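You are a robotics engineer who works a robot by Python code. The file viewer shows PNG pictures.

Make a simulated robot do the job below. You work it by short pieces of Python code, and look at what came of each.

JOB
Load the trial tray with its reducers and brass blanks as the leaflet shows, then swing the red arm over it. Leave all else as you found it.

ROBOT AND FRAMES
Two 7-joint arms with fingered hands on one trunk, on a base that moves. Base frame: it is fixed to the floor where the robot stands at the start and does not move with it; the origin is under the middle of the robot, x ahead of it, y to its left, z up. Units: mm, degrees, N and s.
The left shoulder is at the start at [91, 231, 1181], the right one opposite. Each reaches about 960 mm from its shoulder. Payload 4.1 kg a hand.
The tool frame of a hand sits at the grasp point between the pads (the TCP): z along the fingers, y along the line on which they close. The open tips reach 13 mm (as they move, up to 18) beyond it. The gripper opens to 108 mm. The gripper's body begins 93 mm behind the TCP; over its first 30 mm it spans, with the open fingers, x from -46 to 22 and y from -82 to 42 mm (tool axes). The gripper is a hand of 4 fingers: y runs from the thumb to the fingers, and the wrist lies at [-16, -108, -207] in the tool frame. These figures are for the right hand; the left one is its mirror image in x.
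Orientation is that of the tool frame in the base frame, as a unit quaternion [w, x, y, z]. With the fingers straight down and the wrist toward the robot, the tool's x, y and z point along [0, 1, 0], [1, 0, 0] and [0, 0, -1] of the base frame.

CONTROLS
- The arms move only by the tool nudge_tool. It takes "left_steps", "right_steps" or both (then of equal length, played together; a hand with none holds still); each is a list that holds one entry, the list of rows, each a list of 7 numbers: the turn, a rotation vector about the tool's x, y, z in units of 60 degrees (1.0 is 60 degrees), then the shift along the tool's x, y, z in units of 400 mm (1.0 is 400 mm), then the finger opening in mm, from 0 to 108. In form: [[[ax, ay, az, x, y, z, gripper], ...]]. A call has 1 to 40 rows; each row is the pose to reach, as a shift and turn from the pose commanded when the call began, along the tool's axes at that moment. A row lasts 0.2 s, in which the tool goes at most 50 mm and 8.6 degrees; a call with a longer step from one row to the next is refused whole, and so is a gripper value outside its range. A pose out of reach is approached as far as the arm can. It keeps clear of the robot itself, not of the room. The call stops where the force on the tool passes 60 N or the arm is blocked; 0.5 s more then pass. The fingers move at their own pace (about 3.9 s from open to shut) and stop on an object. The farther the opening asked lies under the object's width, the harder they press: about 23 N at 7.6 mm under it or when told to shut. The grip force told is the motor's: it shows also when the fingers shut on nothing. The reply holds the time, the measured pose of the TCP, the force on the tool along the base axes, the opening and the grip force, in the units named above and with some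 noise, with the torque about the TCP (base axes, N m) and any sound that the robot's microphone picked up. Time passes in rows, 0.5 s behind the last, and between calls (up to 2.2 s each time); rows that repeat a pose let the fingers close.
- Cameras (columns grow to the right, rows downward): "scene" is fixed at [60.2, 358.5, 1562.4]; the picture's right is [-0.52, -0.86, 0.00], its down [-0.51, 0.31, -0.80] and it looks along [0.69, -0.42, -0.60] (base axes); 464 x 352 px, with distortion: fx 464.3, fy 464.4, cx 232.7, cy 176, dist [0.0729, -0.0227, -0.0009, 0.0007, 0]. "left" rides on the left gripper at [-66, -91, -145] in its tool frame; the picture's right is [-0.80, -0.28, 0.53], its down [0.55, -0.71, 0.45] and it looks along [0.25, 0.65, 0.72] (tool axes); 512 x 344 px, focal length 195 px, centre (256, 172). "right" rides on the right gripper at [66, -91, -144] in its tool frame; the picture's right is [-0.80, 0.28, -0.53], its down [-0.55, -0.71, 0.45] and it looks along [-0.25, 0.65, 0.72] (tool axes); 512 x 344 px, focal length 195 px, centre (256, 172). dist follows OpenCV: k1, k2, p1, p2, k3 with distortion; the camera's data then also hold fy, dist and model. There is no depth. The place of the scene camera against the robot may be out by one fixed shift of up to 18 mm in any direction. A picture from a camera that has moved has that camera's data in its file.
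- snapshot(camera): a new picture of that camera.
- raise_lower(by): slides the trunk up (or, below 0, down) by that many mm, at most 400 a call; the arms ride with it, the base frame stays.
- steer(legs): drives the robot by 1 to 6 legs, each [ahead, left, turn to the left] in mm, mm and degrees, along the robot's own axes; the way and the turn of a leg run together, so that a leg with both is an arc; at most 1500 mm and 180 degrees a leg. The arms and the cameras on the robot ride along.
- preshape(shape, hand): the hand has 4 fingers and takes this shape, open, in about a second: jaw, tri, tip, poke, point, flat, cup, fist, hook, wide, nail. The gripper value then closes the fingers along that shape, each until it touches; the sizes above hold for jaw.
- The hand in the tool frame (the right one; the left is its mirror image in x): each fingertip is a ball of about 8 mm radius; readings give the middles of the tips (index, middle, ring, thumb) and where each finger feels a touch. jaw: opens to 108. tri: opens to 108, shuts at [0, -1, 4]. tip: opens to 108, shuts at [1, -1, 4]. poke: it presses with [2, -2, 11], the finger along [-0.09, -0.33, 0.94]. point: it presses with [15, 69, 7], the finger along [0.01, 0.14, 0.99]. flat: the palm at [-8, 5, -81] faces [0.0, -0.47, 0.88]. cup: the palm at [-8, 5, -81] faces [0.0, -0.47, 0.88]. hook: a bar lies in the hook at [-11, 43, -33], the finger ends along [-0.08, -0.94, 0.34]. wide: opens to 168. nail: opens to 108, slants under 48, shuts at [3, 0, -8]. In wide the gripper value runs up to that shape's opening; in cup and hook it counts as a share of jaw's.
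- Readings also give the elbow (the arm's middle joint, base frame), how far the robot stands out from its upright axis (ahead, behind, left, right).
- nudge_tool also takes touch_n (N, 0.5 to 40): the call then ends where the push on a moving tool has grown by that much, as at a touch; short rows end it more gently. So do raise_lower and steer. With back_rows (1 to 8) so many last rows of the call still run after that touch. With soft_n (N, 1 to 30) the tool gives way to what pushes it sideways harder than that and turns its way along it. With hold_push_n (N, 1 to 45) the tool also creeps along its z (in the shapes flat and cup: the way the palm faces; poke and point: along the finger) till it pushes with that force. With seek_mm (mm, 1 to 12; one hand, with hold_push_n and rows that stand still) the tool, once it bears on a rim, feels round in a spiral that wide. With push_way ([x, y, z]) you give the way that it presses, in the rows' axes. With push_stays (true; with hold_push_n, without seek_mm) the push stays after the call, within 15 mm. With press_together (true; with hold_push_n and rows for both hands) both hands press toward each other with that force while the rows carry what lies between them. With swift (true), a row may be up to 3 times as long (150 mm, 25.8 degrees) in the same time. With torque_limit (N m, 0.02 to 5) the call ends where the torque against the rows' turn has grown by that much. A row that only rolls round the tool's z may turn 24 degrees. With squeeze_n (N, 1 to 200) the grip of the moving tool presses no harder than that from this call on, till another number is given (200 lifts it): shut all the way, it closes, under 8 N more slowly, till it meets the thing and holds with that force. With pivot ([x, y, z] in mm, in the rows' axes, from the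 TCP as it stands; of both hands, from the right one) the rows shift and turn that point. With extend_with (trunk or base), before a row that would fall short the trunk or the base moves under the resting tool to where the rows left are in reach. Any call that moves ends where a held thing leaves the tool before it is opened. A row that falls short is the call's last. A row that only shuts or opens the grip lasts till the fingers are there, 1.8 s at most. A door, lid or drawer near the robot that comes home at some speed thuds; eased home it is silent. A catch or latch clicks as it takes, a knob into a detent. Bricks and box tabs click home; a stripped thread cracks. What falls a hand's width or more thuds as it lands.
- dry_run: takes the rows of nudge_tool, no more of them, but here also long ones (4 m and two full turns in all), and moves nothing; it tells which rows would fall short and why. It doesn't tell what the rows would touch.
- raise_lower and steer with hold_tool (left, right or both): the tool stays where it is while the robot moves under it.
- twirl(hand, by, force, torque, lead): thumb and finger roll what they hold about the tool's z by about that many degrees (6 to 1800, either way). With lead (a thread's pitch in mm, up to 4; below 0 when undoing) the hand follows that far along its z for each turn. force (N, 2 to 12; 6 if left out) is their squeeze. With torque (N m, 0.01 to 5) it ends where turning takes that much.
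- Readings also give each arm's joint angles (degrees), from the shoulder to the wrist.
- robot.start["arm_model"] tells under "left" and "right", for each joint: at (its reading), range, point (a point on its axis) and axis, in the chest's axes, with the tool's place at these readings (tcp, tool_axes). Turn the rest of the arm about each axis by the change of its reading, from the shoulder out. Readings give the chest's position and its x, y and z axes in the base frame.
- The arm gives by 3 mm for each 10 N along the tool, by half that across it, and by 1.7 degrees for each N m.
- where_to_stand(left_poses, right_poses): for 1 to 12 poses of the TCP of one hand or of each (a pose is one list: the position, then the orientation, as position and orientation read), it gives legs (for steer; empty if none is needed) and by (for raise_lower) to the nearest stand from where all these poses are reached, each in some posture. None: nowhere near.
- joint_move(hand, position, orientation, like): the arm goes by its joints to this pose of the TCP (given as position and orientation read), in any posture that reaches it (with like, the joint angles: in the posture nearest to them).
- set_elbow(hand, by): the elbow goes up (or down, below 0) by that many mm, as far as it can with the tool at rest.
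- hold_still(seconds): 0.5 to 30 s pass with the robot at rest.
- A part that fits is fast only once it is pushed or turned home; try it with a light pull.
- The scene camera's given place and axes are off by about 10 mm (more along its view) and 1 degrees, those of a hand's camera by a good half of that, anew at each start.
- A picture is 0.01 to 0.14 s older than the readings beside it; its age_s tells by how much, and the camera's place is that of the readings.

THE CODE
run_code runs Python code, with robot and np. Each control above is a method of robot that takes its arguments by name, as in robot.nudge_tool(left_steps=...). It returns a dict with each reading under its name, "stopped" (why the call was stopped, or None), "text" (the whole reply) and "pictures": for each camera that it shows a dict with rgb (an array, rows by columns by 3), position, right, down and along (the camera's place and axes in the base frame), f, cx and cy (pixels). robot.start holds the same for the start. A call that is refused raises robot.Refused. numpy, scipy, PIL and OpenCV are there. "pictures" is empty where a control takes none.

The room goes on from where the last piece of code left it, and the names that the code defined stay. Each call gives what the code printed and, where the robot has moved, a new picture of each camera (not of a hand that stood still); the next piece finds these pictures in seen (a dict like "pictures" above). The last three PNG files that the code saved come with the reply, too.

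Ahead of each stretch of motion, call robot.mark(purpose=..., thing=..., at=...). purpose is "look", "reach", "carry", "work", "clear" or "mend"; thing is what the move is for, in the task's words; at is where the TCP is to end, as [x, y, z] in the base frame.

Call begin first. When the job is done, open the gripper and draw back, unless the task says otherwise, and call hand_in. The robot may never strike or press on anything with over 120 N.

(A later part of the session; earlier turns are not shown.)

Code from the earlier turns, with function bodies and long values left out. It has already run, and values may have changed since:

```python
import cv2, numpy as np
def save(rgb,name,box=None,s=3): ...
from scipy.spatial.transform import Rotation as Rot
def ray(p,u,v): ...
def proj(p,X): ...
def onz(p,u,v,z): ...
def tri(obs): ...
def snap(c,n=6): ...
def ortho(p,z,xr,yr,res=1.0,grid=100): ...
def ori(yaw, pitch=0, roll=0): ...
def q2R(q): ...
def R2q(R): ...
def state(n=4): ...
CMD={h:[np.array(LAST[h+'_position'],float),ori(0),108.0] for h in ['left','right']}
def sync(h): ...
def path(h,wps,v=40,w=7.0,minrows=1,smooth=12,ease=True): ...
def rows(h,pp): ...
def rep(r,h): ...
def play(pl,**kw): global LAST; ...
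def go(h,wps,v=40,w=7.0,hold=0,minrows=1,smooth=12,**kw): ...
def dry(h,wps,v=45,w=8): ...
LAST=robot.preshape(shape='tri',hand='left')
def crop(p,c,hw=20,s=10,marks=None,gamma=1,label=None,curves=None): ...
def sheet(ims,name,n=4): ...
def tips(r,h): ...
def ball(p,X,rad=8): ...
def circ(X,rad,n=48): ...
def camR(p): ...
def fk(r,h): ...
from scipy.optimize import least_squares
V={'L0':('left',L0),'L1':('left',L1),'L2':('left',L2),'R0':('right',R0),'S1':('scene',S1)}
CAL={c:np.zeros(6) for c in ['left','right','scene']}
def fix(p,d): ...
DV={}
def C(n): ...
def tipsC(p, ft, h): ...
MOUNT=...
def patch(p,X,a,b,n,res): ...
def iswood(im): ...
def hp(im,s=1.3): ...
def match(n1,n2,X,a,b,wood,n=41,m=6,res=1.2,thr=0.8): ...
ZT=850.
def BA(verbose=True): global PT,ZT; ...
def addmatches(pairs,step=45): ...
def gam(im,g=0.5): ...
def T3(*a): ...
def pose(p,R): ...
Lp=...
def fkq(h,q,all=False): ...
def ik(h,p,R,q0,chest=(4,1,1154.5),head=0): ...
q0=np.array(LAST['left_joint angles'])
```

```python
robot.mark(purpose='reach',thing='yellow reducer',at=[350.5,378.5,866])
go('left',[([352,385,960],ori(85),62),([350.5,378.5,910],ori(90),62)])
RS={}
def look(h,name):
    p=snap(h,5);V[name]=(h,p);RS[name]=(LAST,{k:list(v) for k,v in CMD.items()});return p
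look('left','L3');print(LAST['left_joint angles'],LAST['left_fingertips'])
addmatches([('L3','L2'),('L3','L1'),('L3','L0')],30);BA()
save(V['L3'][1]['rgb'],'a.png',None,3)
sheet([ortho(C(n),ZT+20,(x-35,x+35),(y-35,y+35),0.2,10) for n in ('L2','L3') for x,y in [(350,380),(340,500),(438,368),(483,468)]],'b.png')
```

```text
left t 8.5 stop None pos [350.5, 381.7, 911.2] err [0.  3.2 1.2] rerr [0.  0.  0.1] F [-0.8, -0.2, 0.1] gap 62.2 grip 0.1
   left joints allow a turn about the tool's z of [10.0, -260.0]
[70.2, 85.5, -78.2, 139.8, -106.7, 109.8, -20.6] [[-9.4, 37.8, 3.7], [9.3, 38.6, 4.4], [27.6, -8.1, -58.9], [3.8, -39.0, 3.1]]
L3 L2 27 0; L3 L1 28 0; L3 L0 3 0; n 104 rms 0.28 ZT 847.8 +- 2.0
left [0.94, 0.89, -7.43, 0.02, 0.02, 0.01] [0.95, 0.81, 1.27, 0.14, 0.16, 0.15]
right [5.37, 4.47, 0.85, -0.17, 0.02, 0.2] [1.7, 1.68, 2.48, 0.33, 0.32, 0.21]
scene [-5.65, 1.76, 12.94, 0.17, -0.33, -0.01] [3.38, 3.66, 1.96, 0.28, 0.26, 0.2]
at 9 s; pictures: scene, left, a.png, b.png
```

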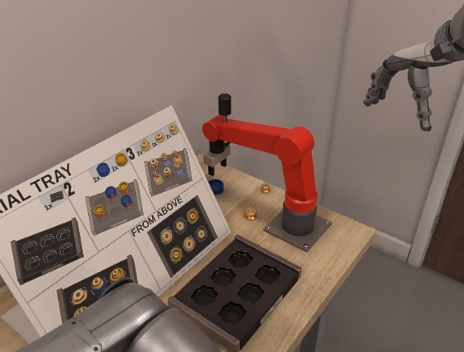

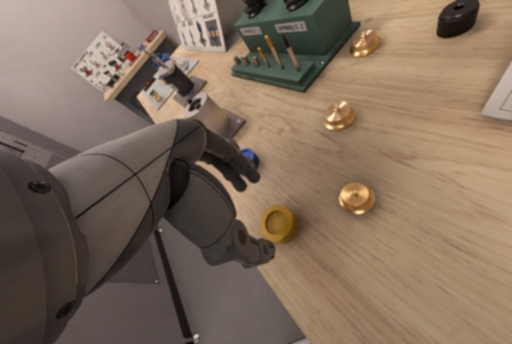

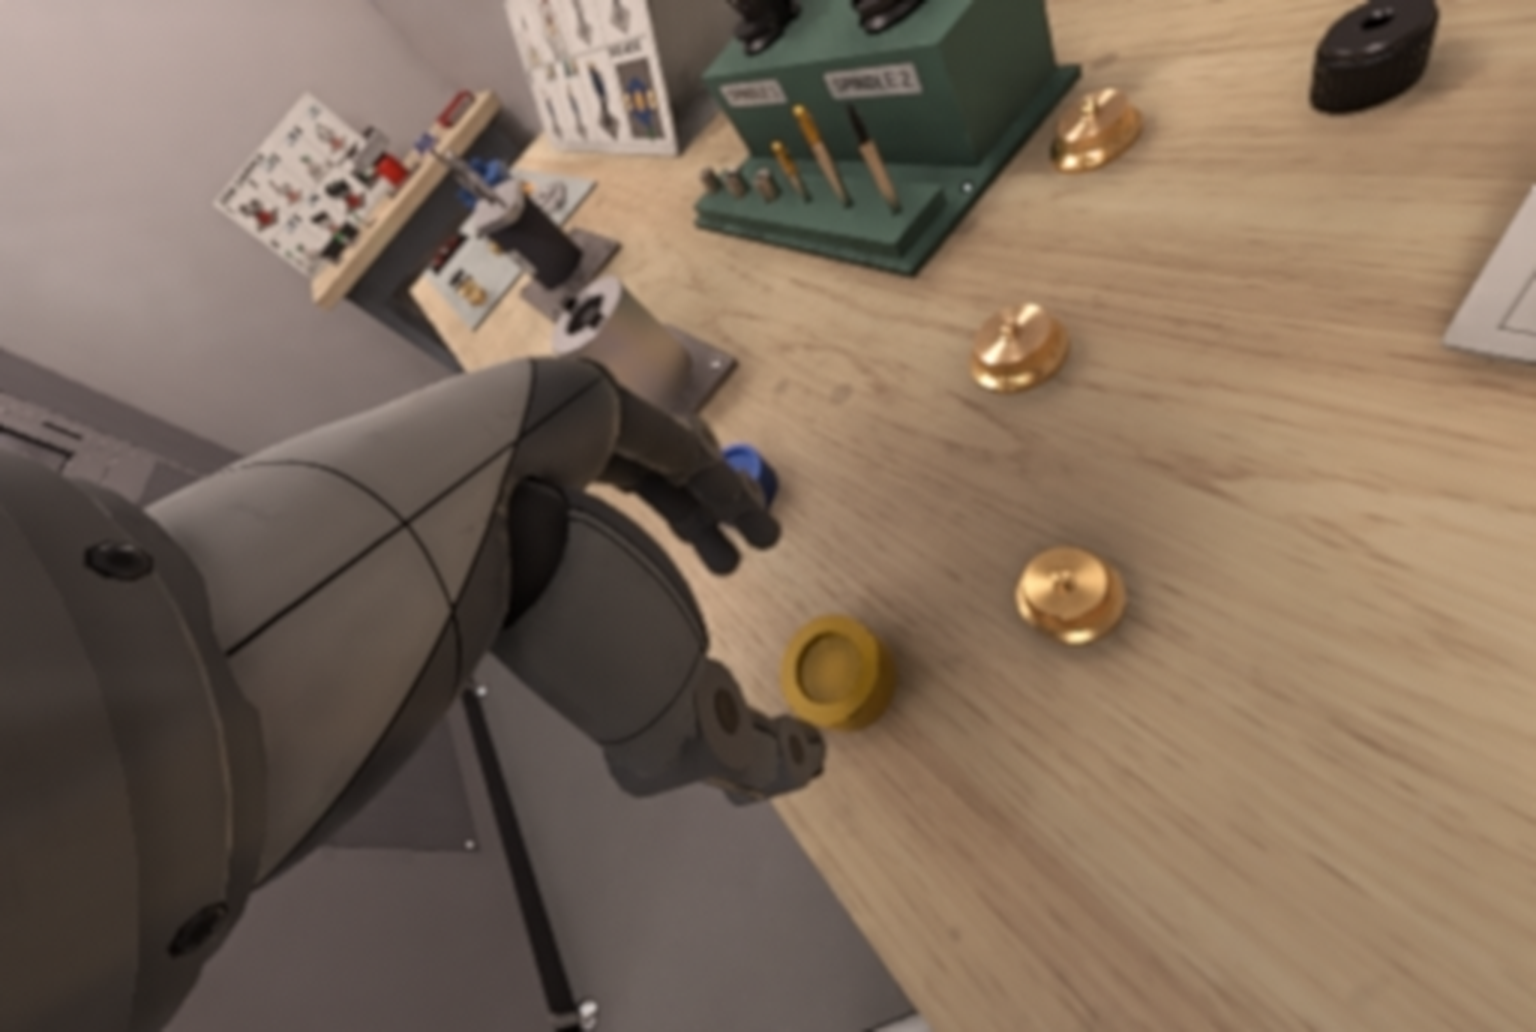

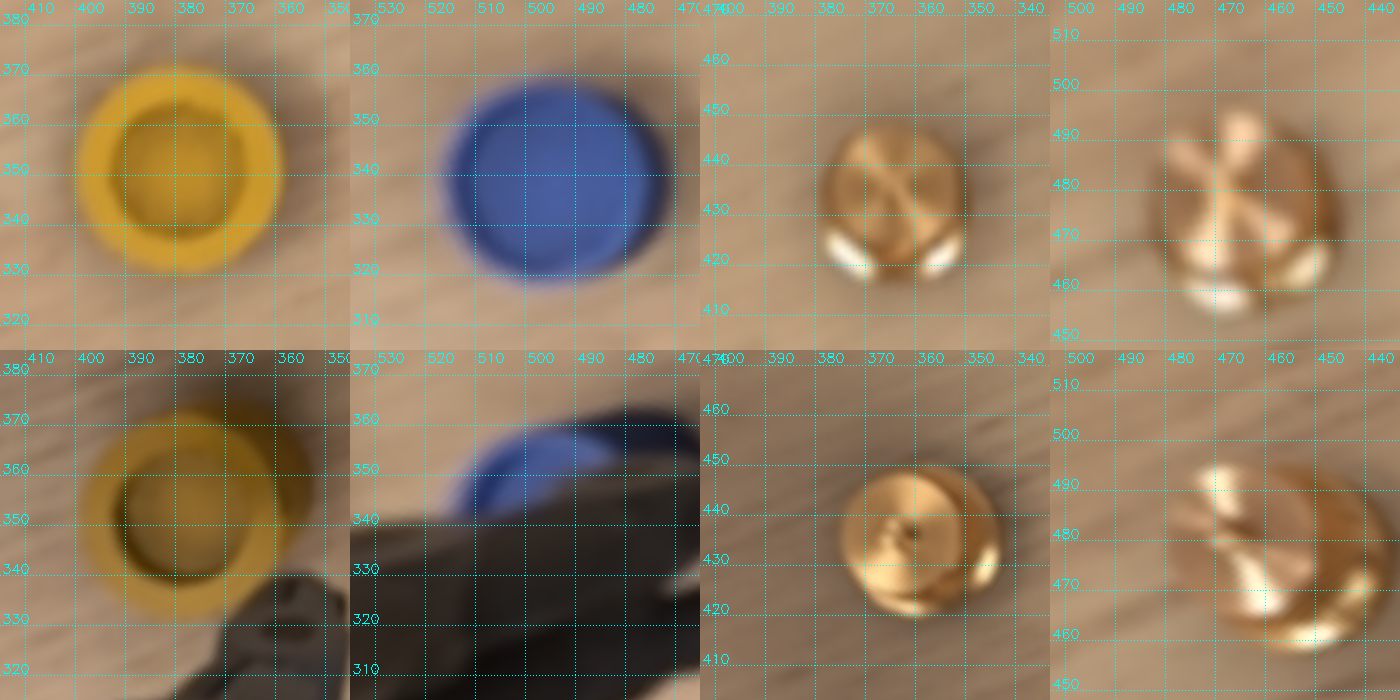

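```python
def tcpcam(p,h):
    Rm,tm=MOUNT[h];R=camR(p)*Rm.inv();return np.array(p['position'])-R.apply(tm),R
print(tcpcam(V['L3'][1],'left')[0])
go('left',[([351,377.5,865.5],None,62)],v=20)
p=look('left','L4');print(tcpcam(p,'left')[0])
e=(tcpcam(p,'left')[0]+np.array(LAST['left_position']))/2-[351,378.5,866];print(e)
if np.abs(e).max()<3:
    go('left',[(CMD['left'][0],None,25)],hold=1,squeeze_n=12)
    look('left','L5');print(LAST['text'])
sheet([crop(V[n][1],(258,215),50,7) for n in ('L4','L5') if n in V],'a.png',2)
```

```text
[351.7 380.6 911.2]
left t 9.7 stop None pos [351.4, 379.0, 866.6] err [0.4 1.5 1.1] rerr [0. 0. 0.] F [-0.6, -0.3, -0.1] gap 62.2 grip 0.0
   left joints allow a turn about the tool's z of [10.0, -260.0]
[352.3 378.6 864.8]
[ 0.8  0.3 -0.3]
left t 11.4 stop None pos [351.3, 379.1, 866.7] err [0.3 1.6 1.2] rerr [0. 0. 0.] F [-0.9, -0.4, -0.1] gap 33.5 grip 12.0
   left_mean force [0.08, -0.11, 0.03]
   left_touch [[-7.7, 18.4, 3.7], [8.2, 18.5, 4.0], None, [1.1, -20.4, 2.5]]
   left joints allow a turn about the tool's z of [10.0, -260.0]
time_s: 11.4
left_position: [351.3, 379.1, 866.7]
left_orientation: [0.0, 0.0, 1.0, 0.0]
left_contact_force: [-0.9, -0.4, -0.1]
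left_mean force: [0.08, -0.11, 0.03]
left_moment: [0.01, -0.01, 0.03]
left_finger_gap: 33.5
left_grip_force: 12.0
left_shape: tri
left_fingertips: [[-10.3, 23.4, 5.1], [9.8, 23.3, 4.3], [26.8, -6.6, -67.6], [2.0, -26.5, 2.7]]
left_touch: [[-7.7, 18.4, 3.7], [8.2, 18.5, 4.0], -, [1.1, -20.4, 2.5]]
left_joint angles: [65.2, 81.7, -80.8, 138.0, -113.0, 107.8, -18.1]
left_elbow: [267.3, 575.7, 1193.3]
right_position: [572.1, -290.1, 1132.3]
right_orientation: [-0.001, 0.707, 0.707, 0.0]
right_contact_force: [-0.1, -0.2, 0.0]
right_mean force: [-0.11, -0.04, 0.18]
right_moment: [0.01, 0.0, -0.01]
right_finger_gap: 107.8
right_grip_force: 0.1
right_shape: jaw
right_fingertips: [[8.9, 60.3, 4.4], [-10.0, 61.8, 3.9], [-28.5, 62.2, 0.3], [-7.3, -61.2, 2.3]]
right_joint angles: [64.4, 74.4, -26.1, 108.7, -105.0, 95.2, -137.2]
right_elbow: [300.9, -556.6, 1194.3]
left joints allow a turn about the tool's z of: [10.0, -260.0]
trunk travel left (down, up): [-661.0, 279.0]
robot x, y, heading: [1.7, 3.2, -0.2]
stands out: [654.0, 289.0, 650.0, 637.0]
chest position: [4.6, 0.6, 1154.3]
chest axes: [[1.0, 0.0, -0.0034], [0.0, 1.0, 0.0], [0.0034, 0.0, 1.0]]
at 11 s; pictures: scene, left, a.png
```

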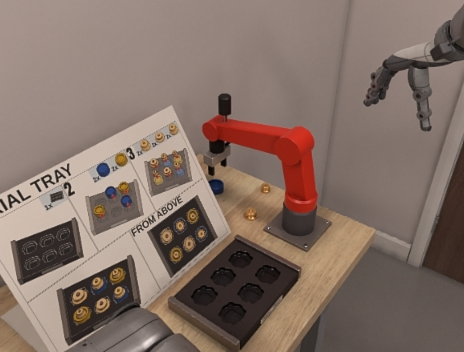

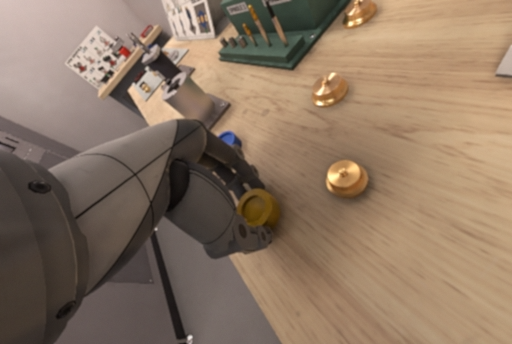

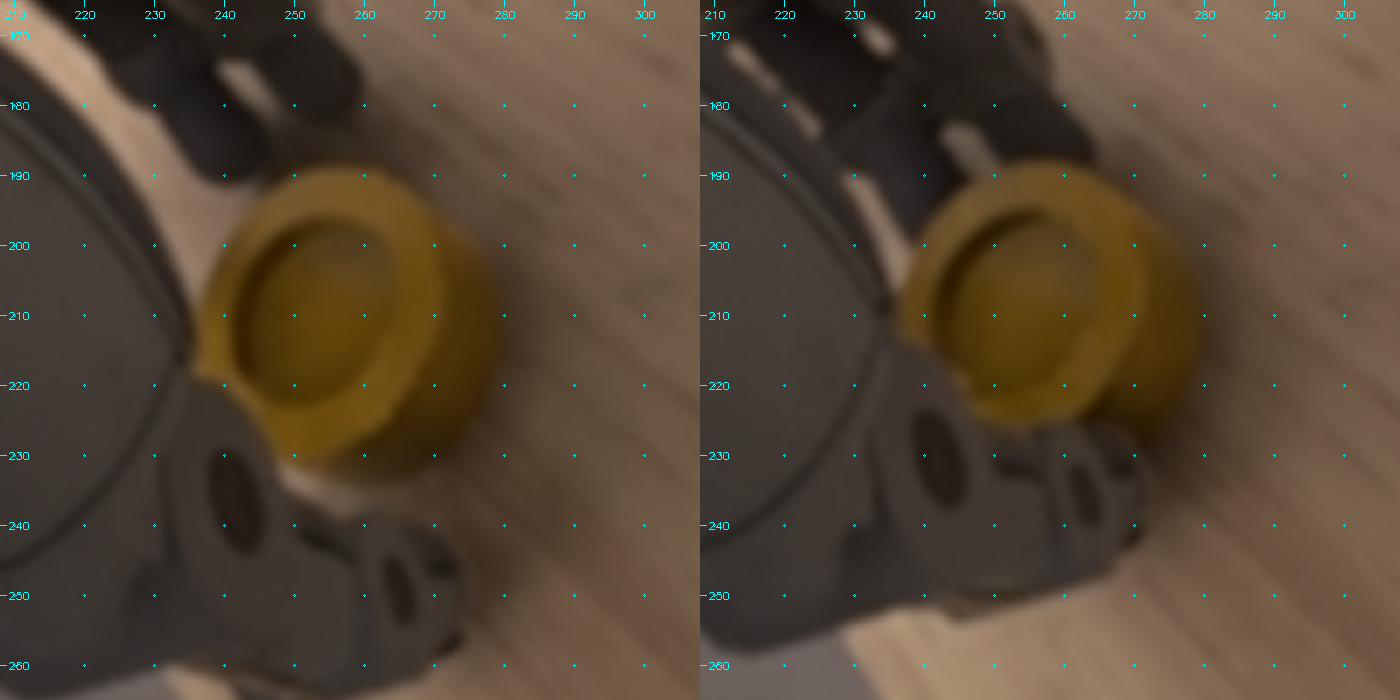

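```python
POCK={'BL':(577.5,119.5),'BM':(598.5,67.5),'BR':(619.5,15.5),'FL':(518,95.5),'FM':(538.5,43.5),'FR':(560,-8.5)}
robot.mark(purpose='carry',thing='yellow reducer',at=[619.5,15.5,884])
go('left',[([351,377,915],ori(88)),([480,200,945],ori(45)),([612,25,930],ori(5)),([619.5,15.5,908],ori(5))],smooth=8)
p=look('left','L6');S2=snap('scene');print(tcpcam(p,'left')[0],LAST['left_joint angles'])
addmatches([('L4','L3'),('L4','L2'),('L6','L0'),('L6','S1'),('L6','R0')],35);BA()
save(p['rgb'],'a.png',None,3)
sheet([gam(ortho(C(n),870,(450,690),(-70,190),0.4,50),0.5) for n in ['S1','L6']],'b.png',2)
```

```text
left t 15.7 stop None pos [619.0, 16.5, 908.3] err [-0.5  1.   0.3] rerr [ 0.1 -0.1  0.1] F [-0.6, -0.4, 0.7] gap 32.2 grip 11.9
   left_touch [[-7.9, 17.8, 3.8], [8.1, 18.8, 4.2], None, [1.0, -20.3, 2.8]]
   left joints allow a turn about the tool's z of [50.0, -290.0]
[618.6  17.2 908. ] [95.4, 38.8, -90.4, 99.5, -119.8, 72.9, -85.9]
L4 L3 15 0; L4 L2 12 0; L6 L0 0 5; L6 S1 0 6; L6 R0 0 0; n 131 rms 0.27 ZT 847.1 +- 1.7
left [1.05, 0.78, -7.41, 0.01, -0.0, 0.02] [0.9, 0.75, 1.15, 0.13, 0.15, 0.13]
right [5.38, 4.49, 1.01, -0.17, 0.03, 0.18] [1.69, 1.67, 2.44, 0.32, 0.31, 0.21]
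scene [-5.52, 1.7, 12.91, 0.16, -0.34, -0.01] [3.33, 3.49, 1.92, 0.26, 0.25, 0.19]
at 16 s; pictures: scene, left, a.png, b.png
```

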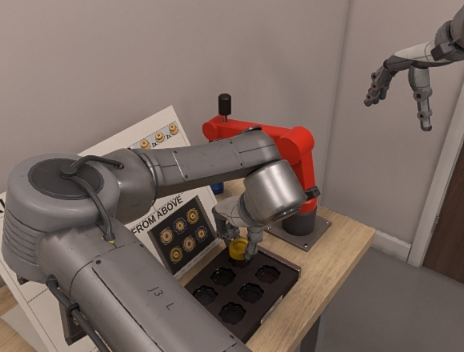

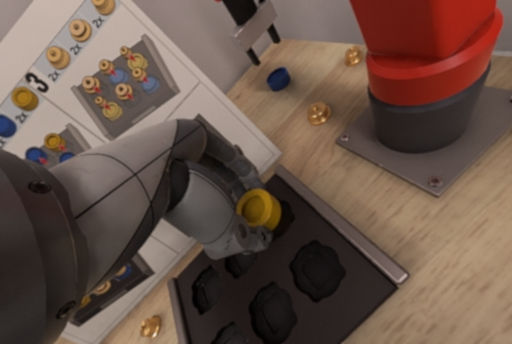

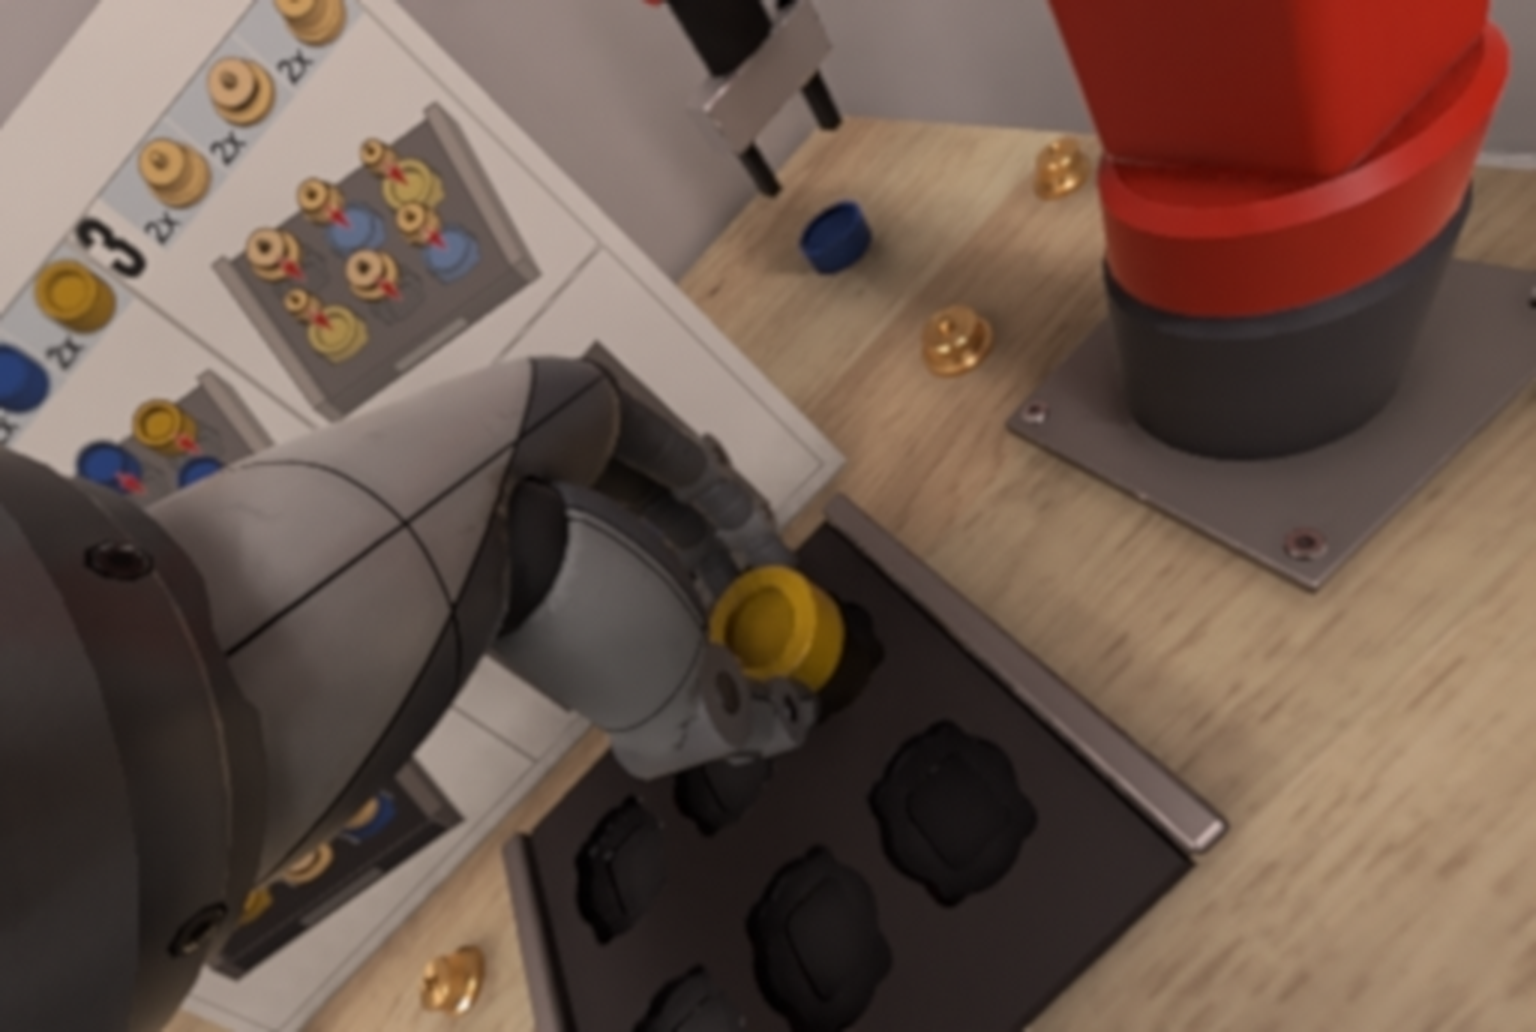

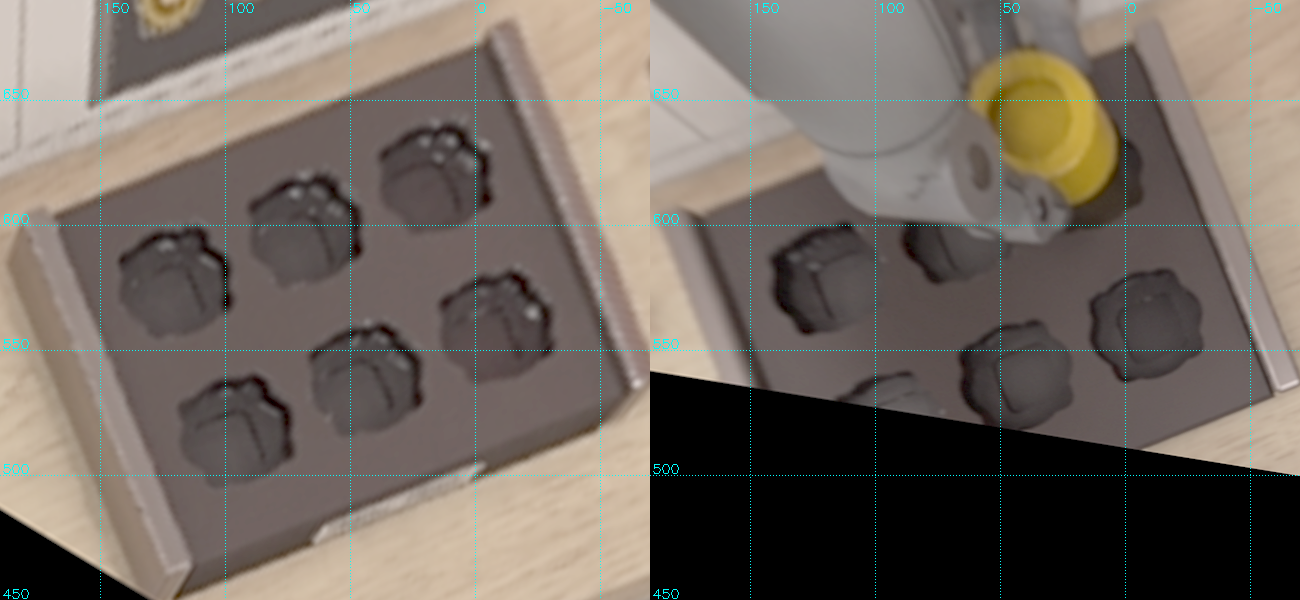

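```python
def tcpv(n):
    h,p=V[n];return tcpcam(fix(p,DV.get(n,np.zeros(6))),h)
t,R=tcpv('L6');print(t)
p=C('L6')
cv=[proj(p,circ(t+[0,0,1.5],20.5)),proj(p,circ(t+[0,0,-18.5],20.5)),proj(p,circ([*POCK['BR'],870],21.5))]
s=fix(S2,CAL['scene']+DV['S1'])
cs=[proj(s,circ(t+[0,0,1.5],20.5)),proj(s,circ(t+[0,0,-18.5],20.5)),proj(s,circ([*POCK['BR'],870],21.5))]
sheet([crop(p,(266,212),32,10,curves=cv,gamma=0.5),crop(p,(317,270),32,10,gamma=0.4,curves=[proj(p,circ([*POCK['FR'],870],21.5))]),crop(s,(240,255),20,16,curves=cs,gamma=0.5),crop(p,(278,80),16,20,gamma=0.6)],'a.png',2)
```

```text
[618.7  17.  908.1]
at 16 s; pictures: a.png
```

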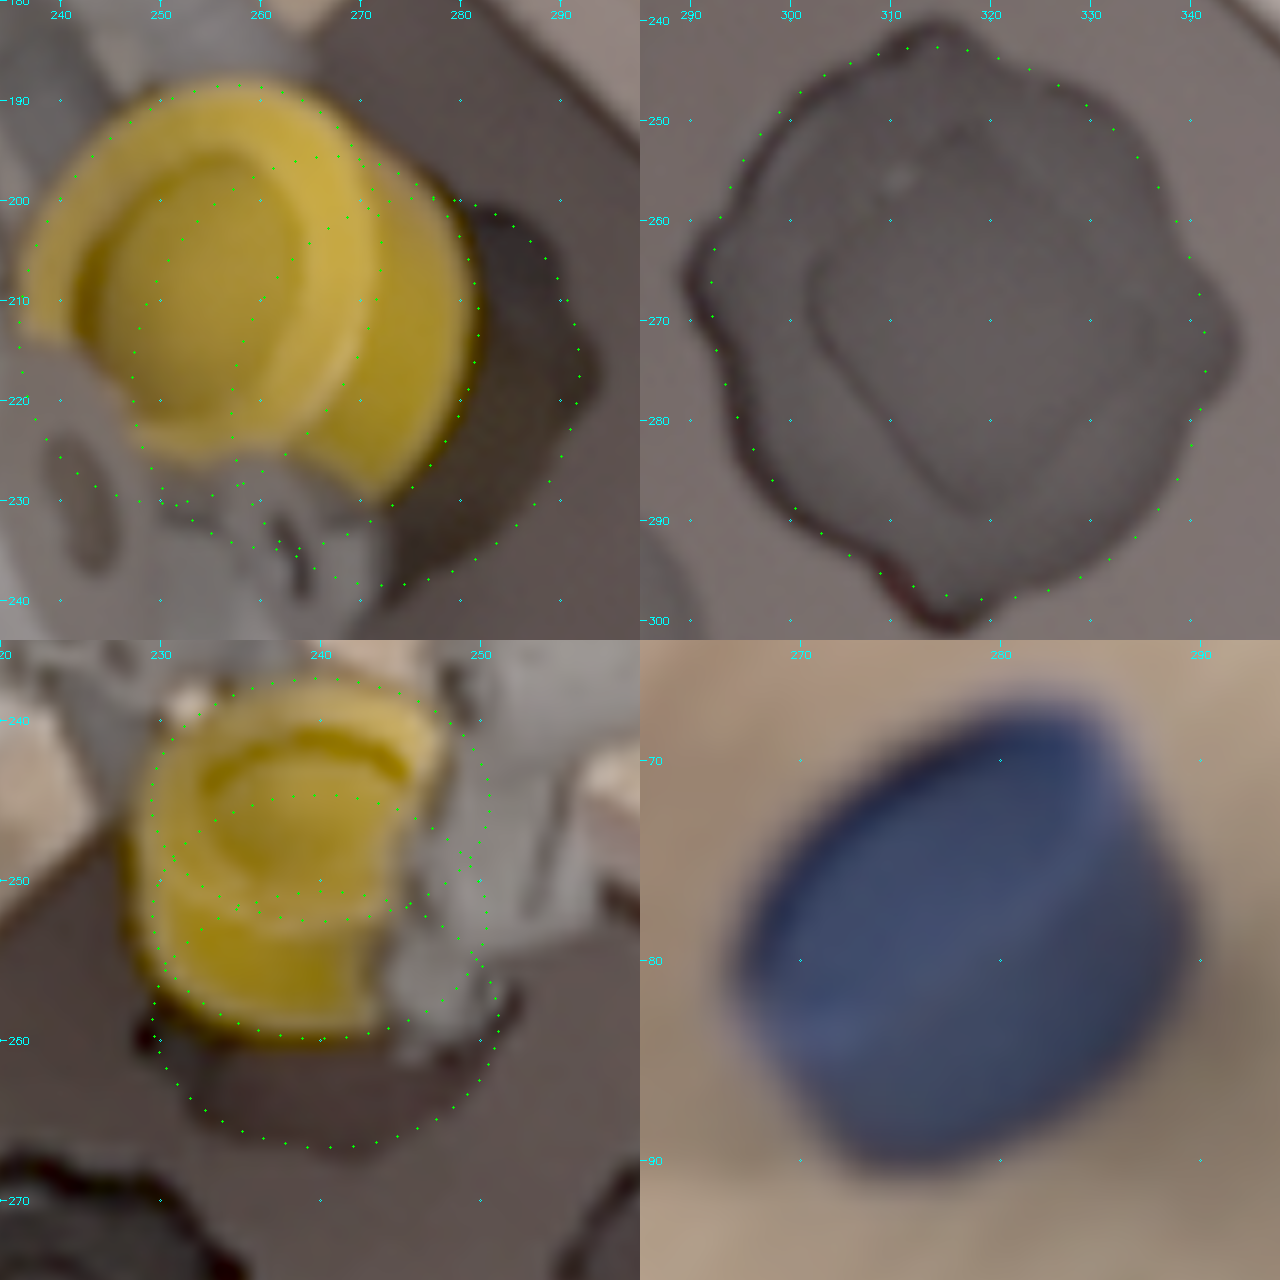

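```python
go('left',[([620.1,14.0,894],None),([620.1,14.0,879],None)],v=3.5,smooth=0,touch_n=3)
p=look('left','L7');S2=snap('scene');print(tcpcam(p,'left')[0])
def check(n,S,pk,zt,zb,rad,prad=21.5,pz=870,name='a.png'):
    t,R=tcpv(n);ims=[]
    for p,hw in ((C(n),32),(fix(S,CAL['scene']+DV['S1']),20)):
        cv=[proj(p,circ(t+[0,0,zt],rad)),proj(p,circ(t+[0,0,zb],rad)),proj(p,circ([*pk,pz],prad))]
        ims.append(crop(p,proj(p,t+[0,0,-12]),hw,320//hw,curves=cv,gamma=0.55))
    sheet(ims,name,2)
check('L7',S2,POCK['BR'],1.5,-18.5,20.5)
```

```text
left t 18.0 stop stopped in row 9 (left hand): the force on the tool changed by as much as was asked; the commanded pose now lies on the row's line, as far along as the tool got pos [618.7, 15.1, 885.7] err [-1.4  1.1  6.7] rerr [ 0.1 -0.1  0.1] F [-1.2, -1.0, -0.7] gap 31.9 grip 12.1
   left_touch [[-7.0, 18.5, 3.6], [7.7, 19.3, 3.4], None, [2.6, -20.5, 2.9]]
   left joints allow a turn about the tool's z of [50.0, -290.0]
   stopped in row 9 (left hand) the force on the tool changed by as much as was asked; the commanded pose now lies on the row's line, as far along as the tool got
[620.9  14.3 885.2]
at 18 s; pictures: scene, left, a.png
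```

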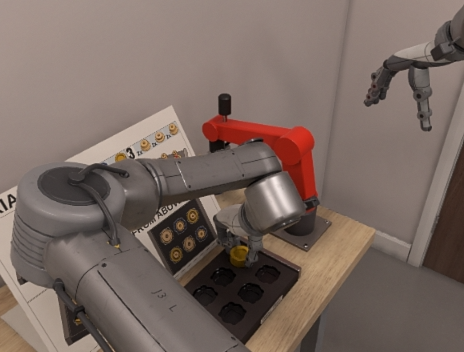

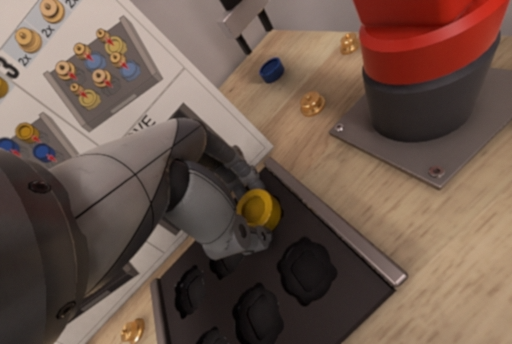

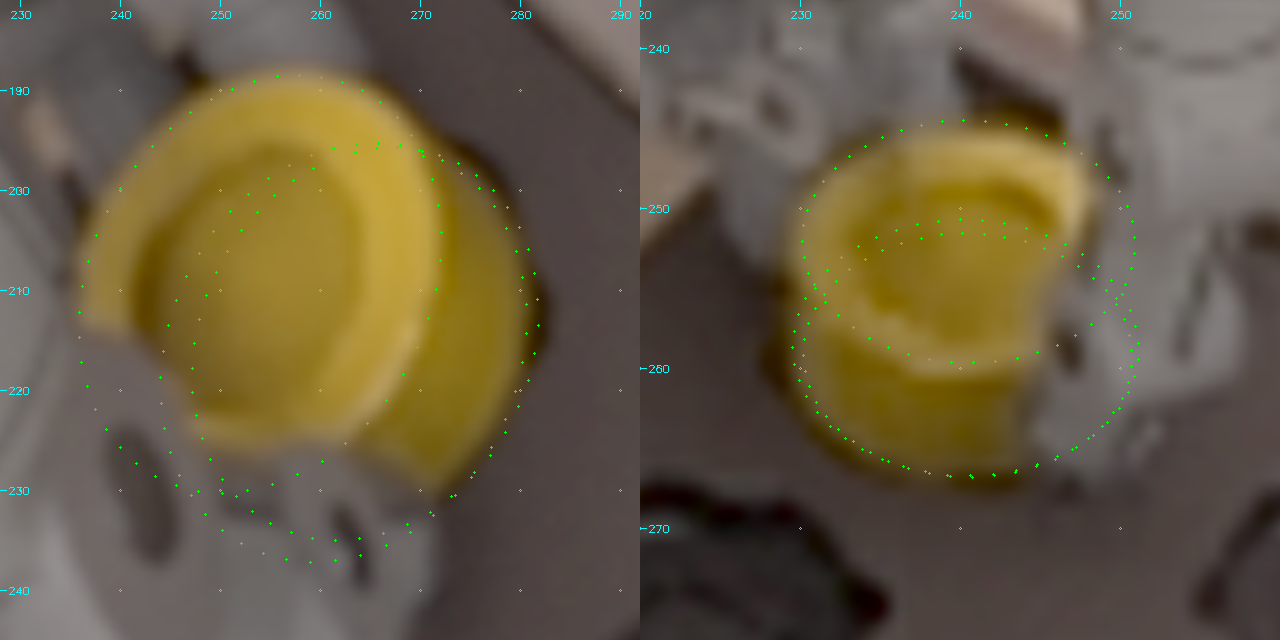

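```python
CMD['left'][0]=np.array([620.1,14.0,885.4]);CMD['left'][1]=ori(5)
go('left',[([620.1,14.0,877],None)],v=2,smooth=0,touch_n=4)
p=look('left','L7');S2=snap('scene');print(tcpcam(p,'left')[0],LAST['left_fingertips'])
check('L7',S2,POCK['BR'],1.5,-18.5,20.5)
```

```text
left t 19.2 stop stopped in row 3 (left hand): the force on the tool changed by as much as was asked; the commanded pose now lies on the row's line, as far along as the tool got pos [618.2, 15.5, 885.7] err [-1.9  1.5  8.7] rerr [ 0.  -0.2  0.2] F [0.5, -0.6, -0.5] gap 32.4 grip 12.3
   left_touch [[-8.7, 18.4, 4.2], [7.3, 18.5, 3.5], None, [2.0, -20.5, 2.7]]
   left joints allow a turn about the tool's z of [50.0, -290.0]
   stopped in row 3 (left hand) the force on the tool changed by as much as was asked; the commanded pose now lies on the row's line, as far along as the tool got
[620.4  14.7 885.2] [[-8.5, 21.9, 4.6], [8.8, 23.6, 3.5], [27.8, -5.2, -71.1], [2.4, -27.4, 3.2]]
at 19 s; pictures: scene, a.png
```

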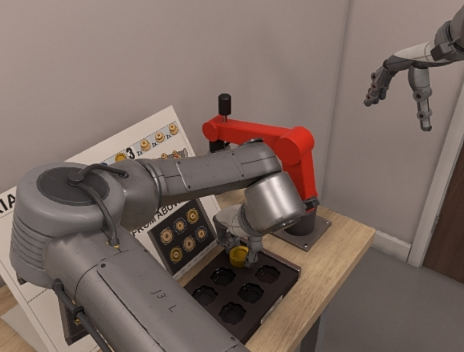

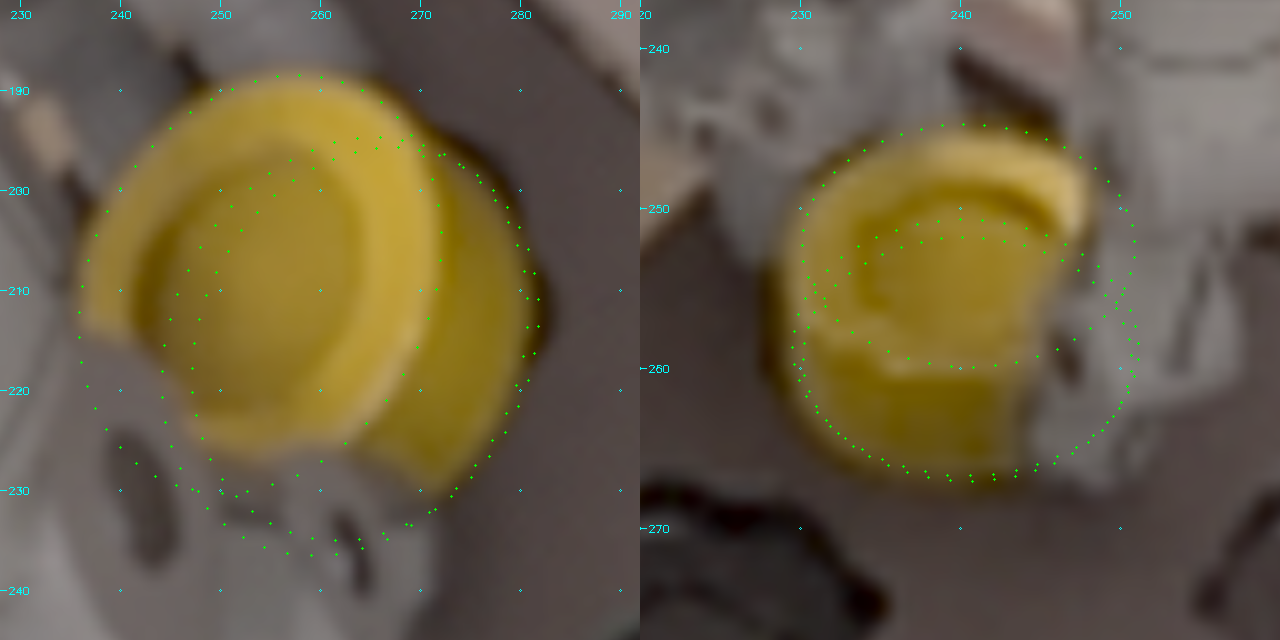

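```python
Lpts=np.array([v for k,v in PT.items() if k[0]=='l' and k[1].isdigit()]+[PT['leafBR'],PT['leafBL']])
c0=Lpts.mean(0);nrm=np.linalg.svd(Lpts-c0)[2][2]
for _ in range(3):
    d=(Lpts-c0)@nrm;g=abs(d)<max(2*d.std(),1);c0=Lpts[g].mean(0);nrm=np.linalg.svd(Lpts[g]-c0)[2][2]
print(c0,nrm.round(3).tolist(),d.std())
la=np.cross(nrm,[0,0,1]);la/=np.linalg.norm(la);la*=np.sign(la[1]);lb=np.cross(nrm,la);lb*=np.sign(lb[2])
lo=PT['leafBR']-nrm*((PT['leafBR']-c0)@nrm);print(lo,la.round(3).tolist(),lb.round(3).tolist())
def leaf(p,sr,tr,res):
    S_,T_=np.meshgrid(np.arange(sr[1],sr[0],-res),np.arange(tr[1],tr[0],-res))
    uv=proj(p,lo+S_.reshape(-1,1)*la+T_.reshape(-1,1)*lb).astype(np.float32)
    return cv2.remap(p['rgb'],uv[:,0].reshape(S_.shape),uv[:,1].reshape(S_.shape),cv2.INTER_CUBIC)
sheet([gam(leaf(C(n),(225,405),(15,135),0.25),0.7) for n in ('L1','S1')]+[gam(leaf(C(n),(260,440),(140,260),0.25),0.7) for n in ('L1','S1')]+[gam(leaf(C('L6'),(0,180),(150,270),0.25),0.7),gam(leaf(C('R0'),(20,200),(10,130),0.25),0.7)],'a.png',2)
```

```text
[719.9 158.8 972.8] [0.81, 0.31, -0.498] 1.2806702086051798
[712.8 -18.4 851.1] [-0.357, 0.934, -0.0] [0.465, 0.178, 0.867]
at 19 s; pictures: a.png
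```

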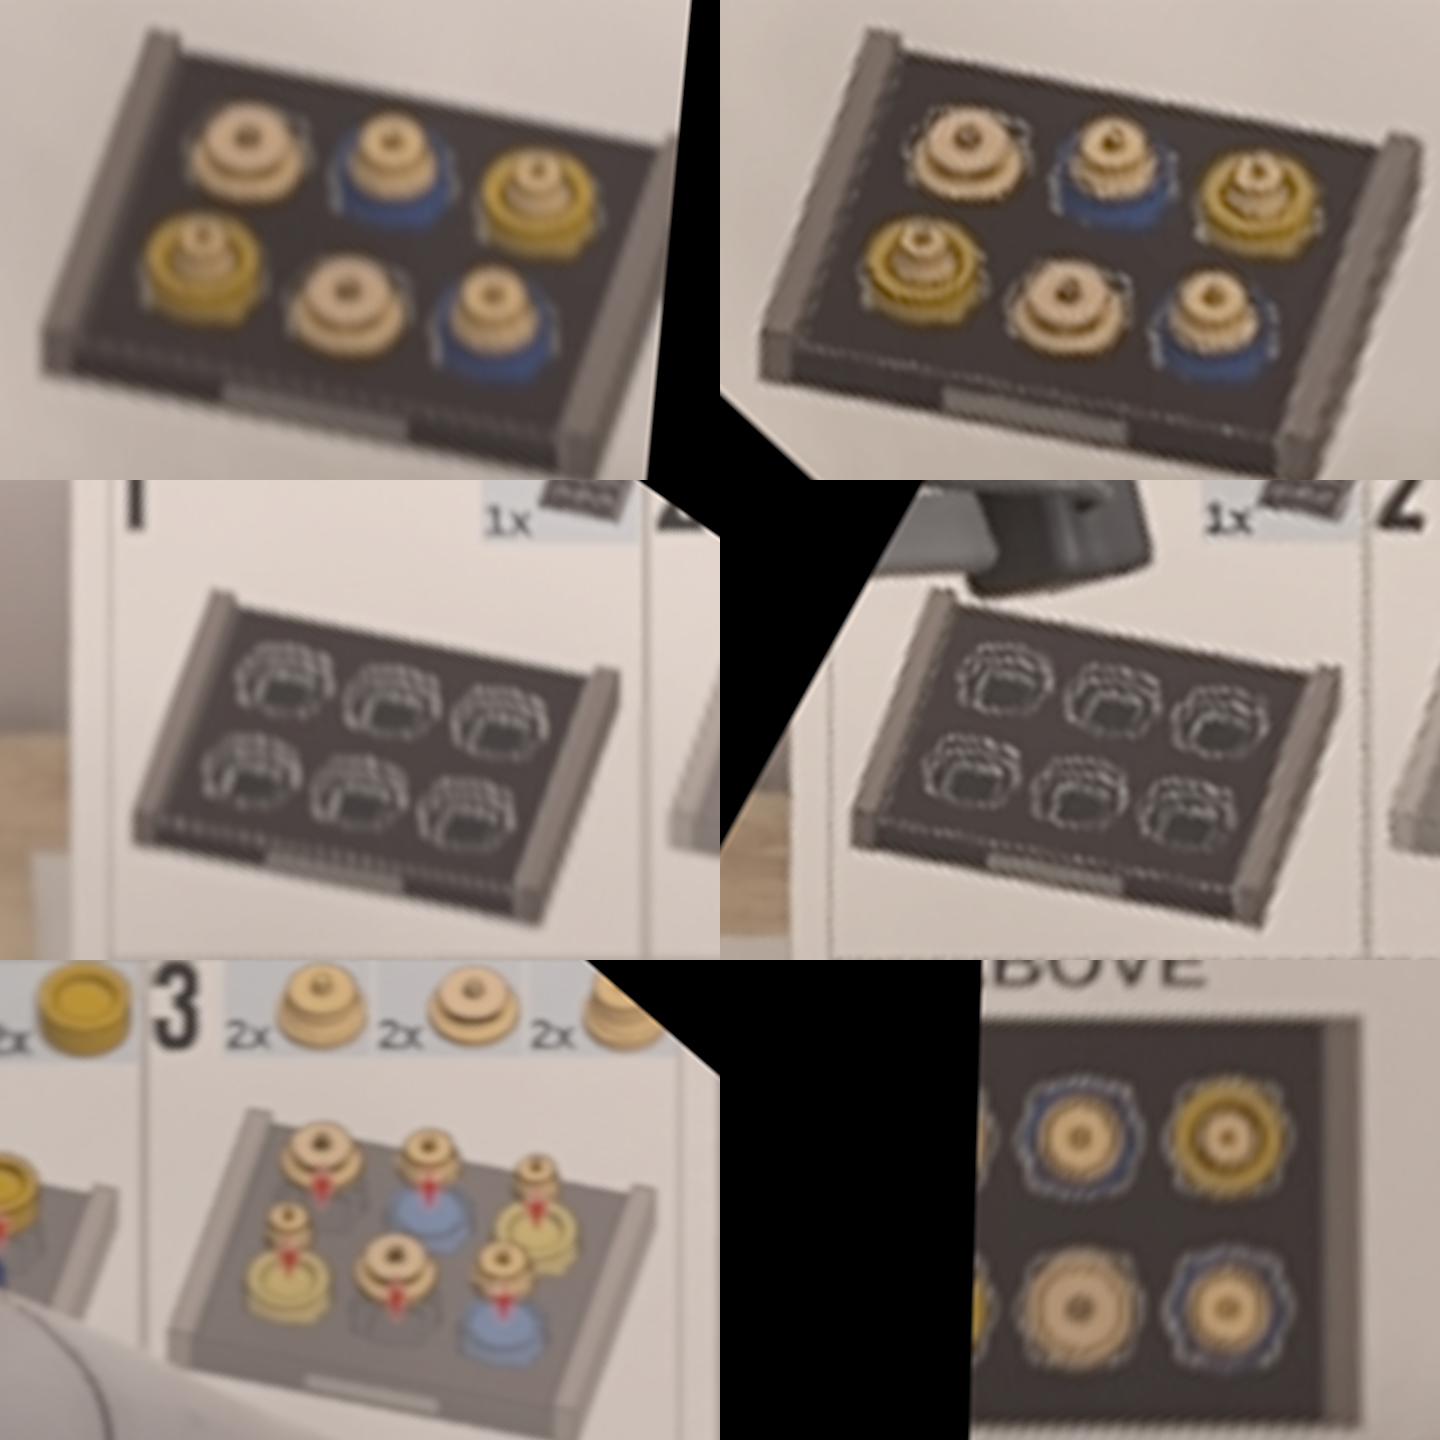

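```python
CMD['left'][0]=np.array([620.1,14.0,885.4]);CMD['left'][1]=ori(5)
go('left',[([621.2,12.6,885.6],None),([621.2,12.6,876],None)],v=1.5,smooth=0,touch_n=4)
p=look('left','L7');S2=snap('scene');print(tcpcam(p,'left')[0],LAST['left_fingertips'])
check('L7',S2,POCK['BR'],1.5,-18.5,20.5)
```

```text
left t 20.7 stop stopped in row 5 (left hand): the force on the tool changed by as much as was asked; the commanded pose now lies on the row's line, as far along as the tool got pos [620.4, 13.4, 885.4] err [-0.8  0.8  9.4] rerr [ 0.1 -0.1  0.1] F [-0.7, 1.2, 1.1] gap 32.7 grip 11.5
   left_touch [[-8.5, 17.9, 4.8], [6.6, 18.3, 4.2], None, [1.7, -21.2, 1.6]]
   left joints allow a turn about the tool's z of [50.0, -290.0]
   stopped in row 5 (left hand) the force on the tool changed by as much as was asked; the commanded pose now lies on the row's line, as far along as the tool got
[620.9  14.2 886. ] [[-8.5, 21.9, 4.6], [8.4, 23.2, 4.0], [27.8, -5.2, -71.1], [2.4, -27.4, 3.2]]
at 21 s; pictures: scene, a.png
```

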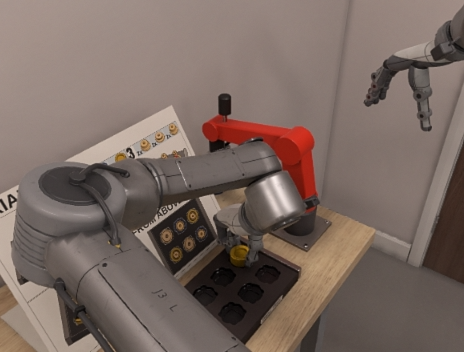

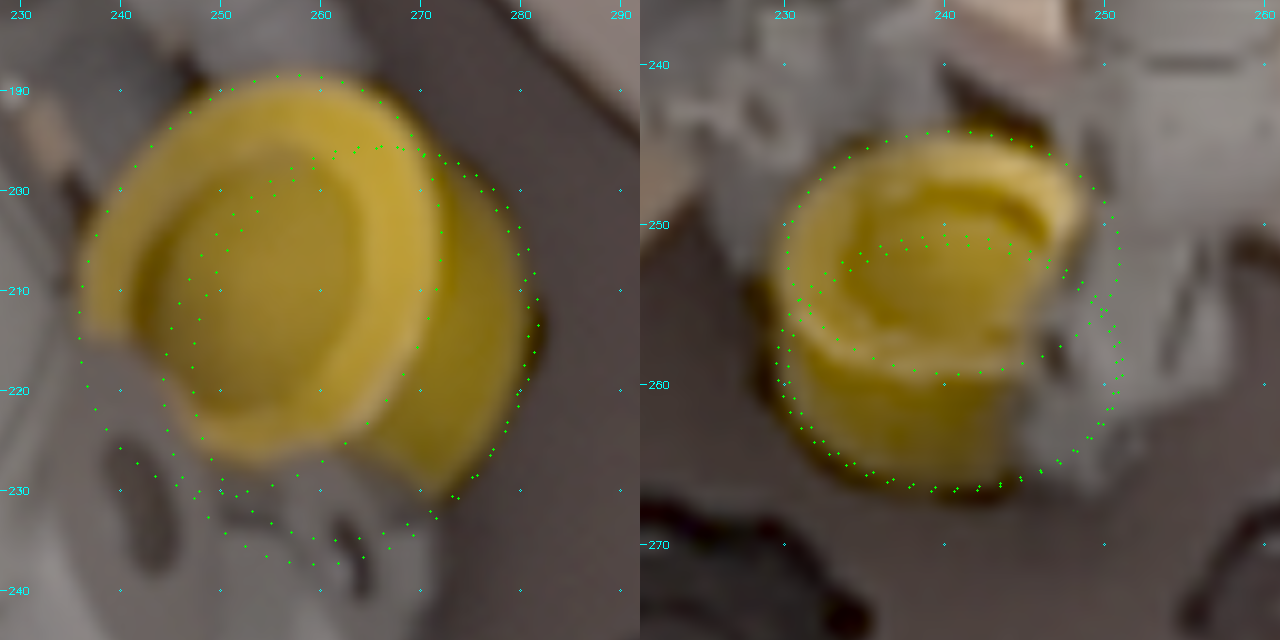

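```python
def snapf(c,n=30):
    ps=[robot.snapshot(camera=c)['pictures'][c] for _ in range(n)]
    p=dict(ps[-1]); p['f32']=np.mean([q['rgb'].astype(np.float32) for q in ps],0);p['rgb']=p['f32'].round().astype(np.uint8);return p
A=snapf('left');B=snapf('scene')
def boost(p,lo=5,hi=75):
    q=dict(p);q['rgb']=np.clip((p.get('f32',p['rgb']).astype(float)-lo)/(hi-lo)*255,0,255).astype(np.uint8);return q
addmatches([('L7','L6'),('L7','S1'),('L7','L0')],25);BA()
a=fix(boost(A),CAL['left']+DV['L7']);b=fix(boost(B),CAL['scene']+DV['S1'])
ims=[ortho(p,870,(POCK[k][0]-30,POCK[k][0]+30),(POCK[k][1]-30,POCK[k][1]+30),0.125,10)[:480,:480] for p in (a,b) for k in ('BL','FM','FR')]
sheet(ims,'a.png',3)
sheet([crop(a,(280,290),50,8),crop(b,(255,310),40,10)],'b.png',2)
```

```text
L7 L6 2 4; L7 S1 2 5; L7 L0 1 4; n 146 rms 0.27 ZT 847.5 +- 1.7
left [1.04, 0.57, -7.64, -0.01, -0.02, 0.05] [0.87, 0.71, 1.11, 0.13, 0.14, 0.12]
right [5.47, 4.54, 0.85, -0.15, 0.03, 0.19] [1.68, 1.67, 2.4, 0.32, 0.31, 0.21]
scene [-6.47, 3.93, 12.78, 0.31, -0.27, 0.02] [3.02, 2.87, 1.89, 0.22, 0.23, 0.19]
at 21 s; pictures: a.png, b.png
```

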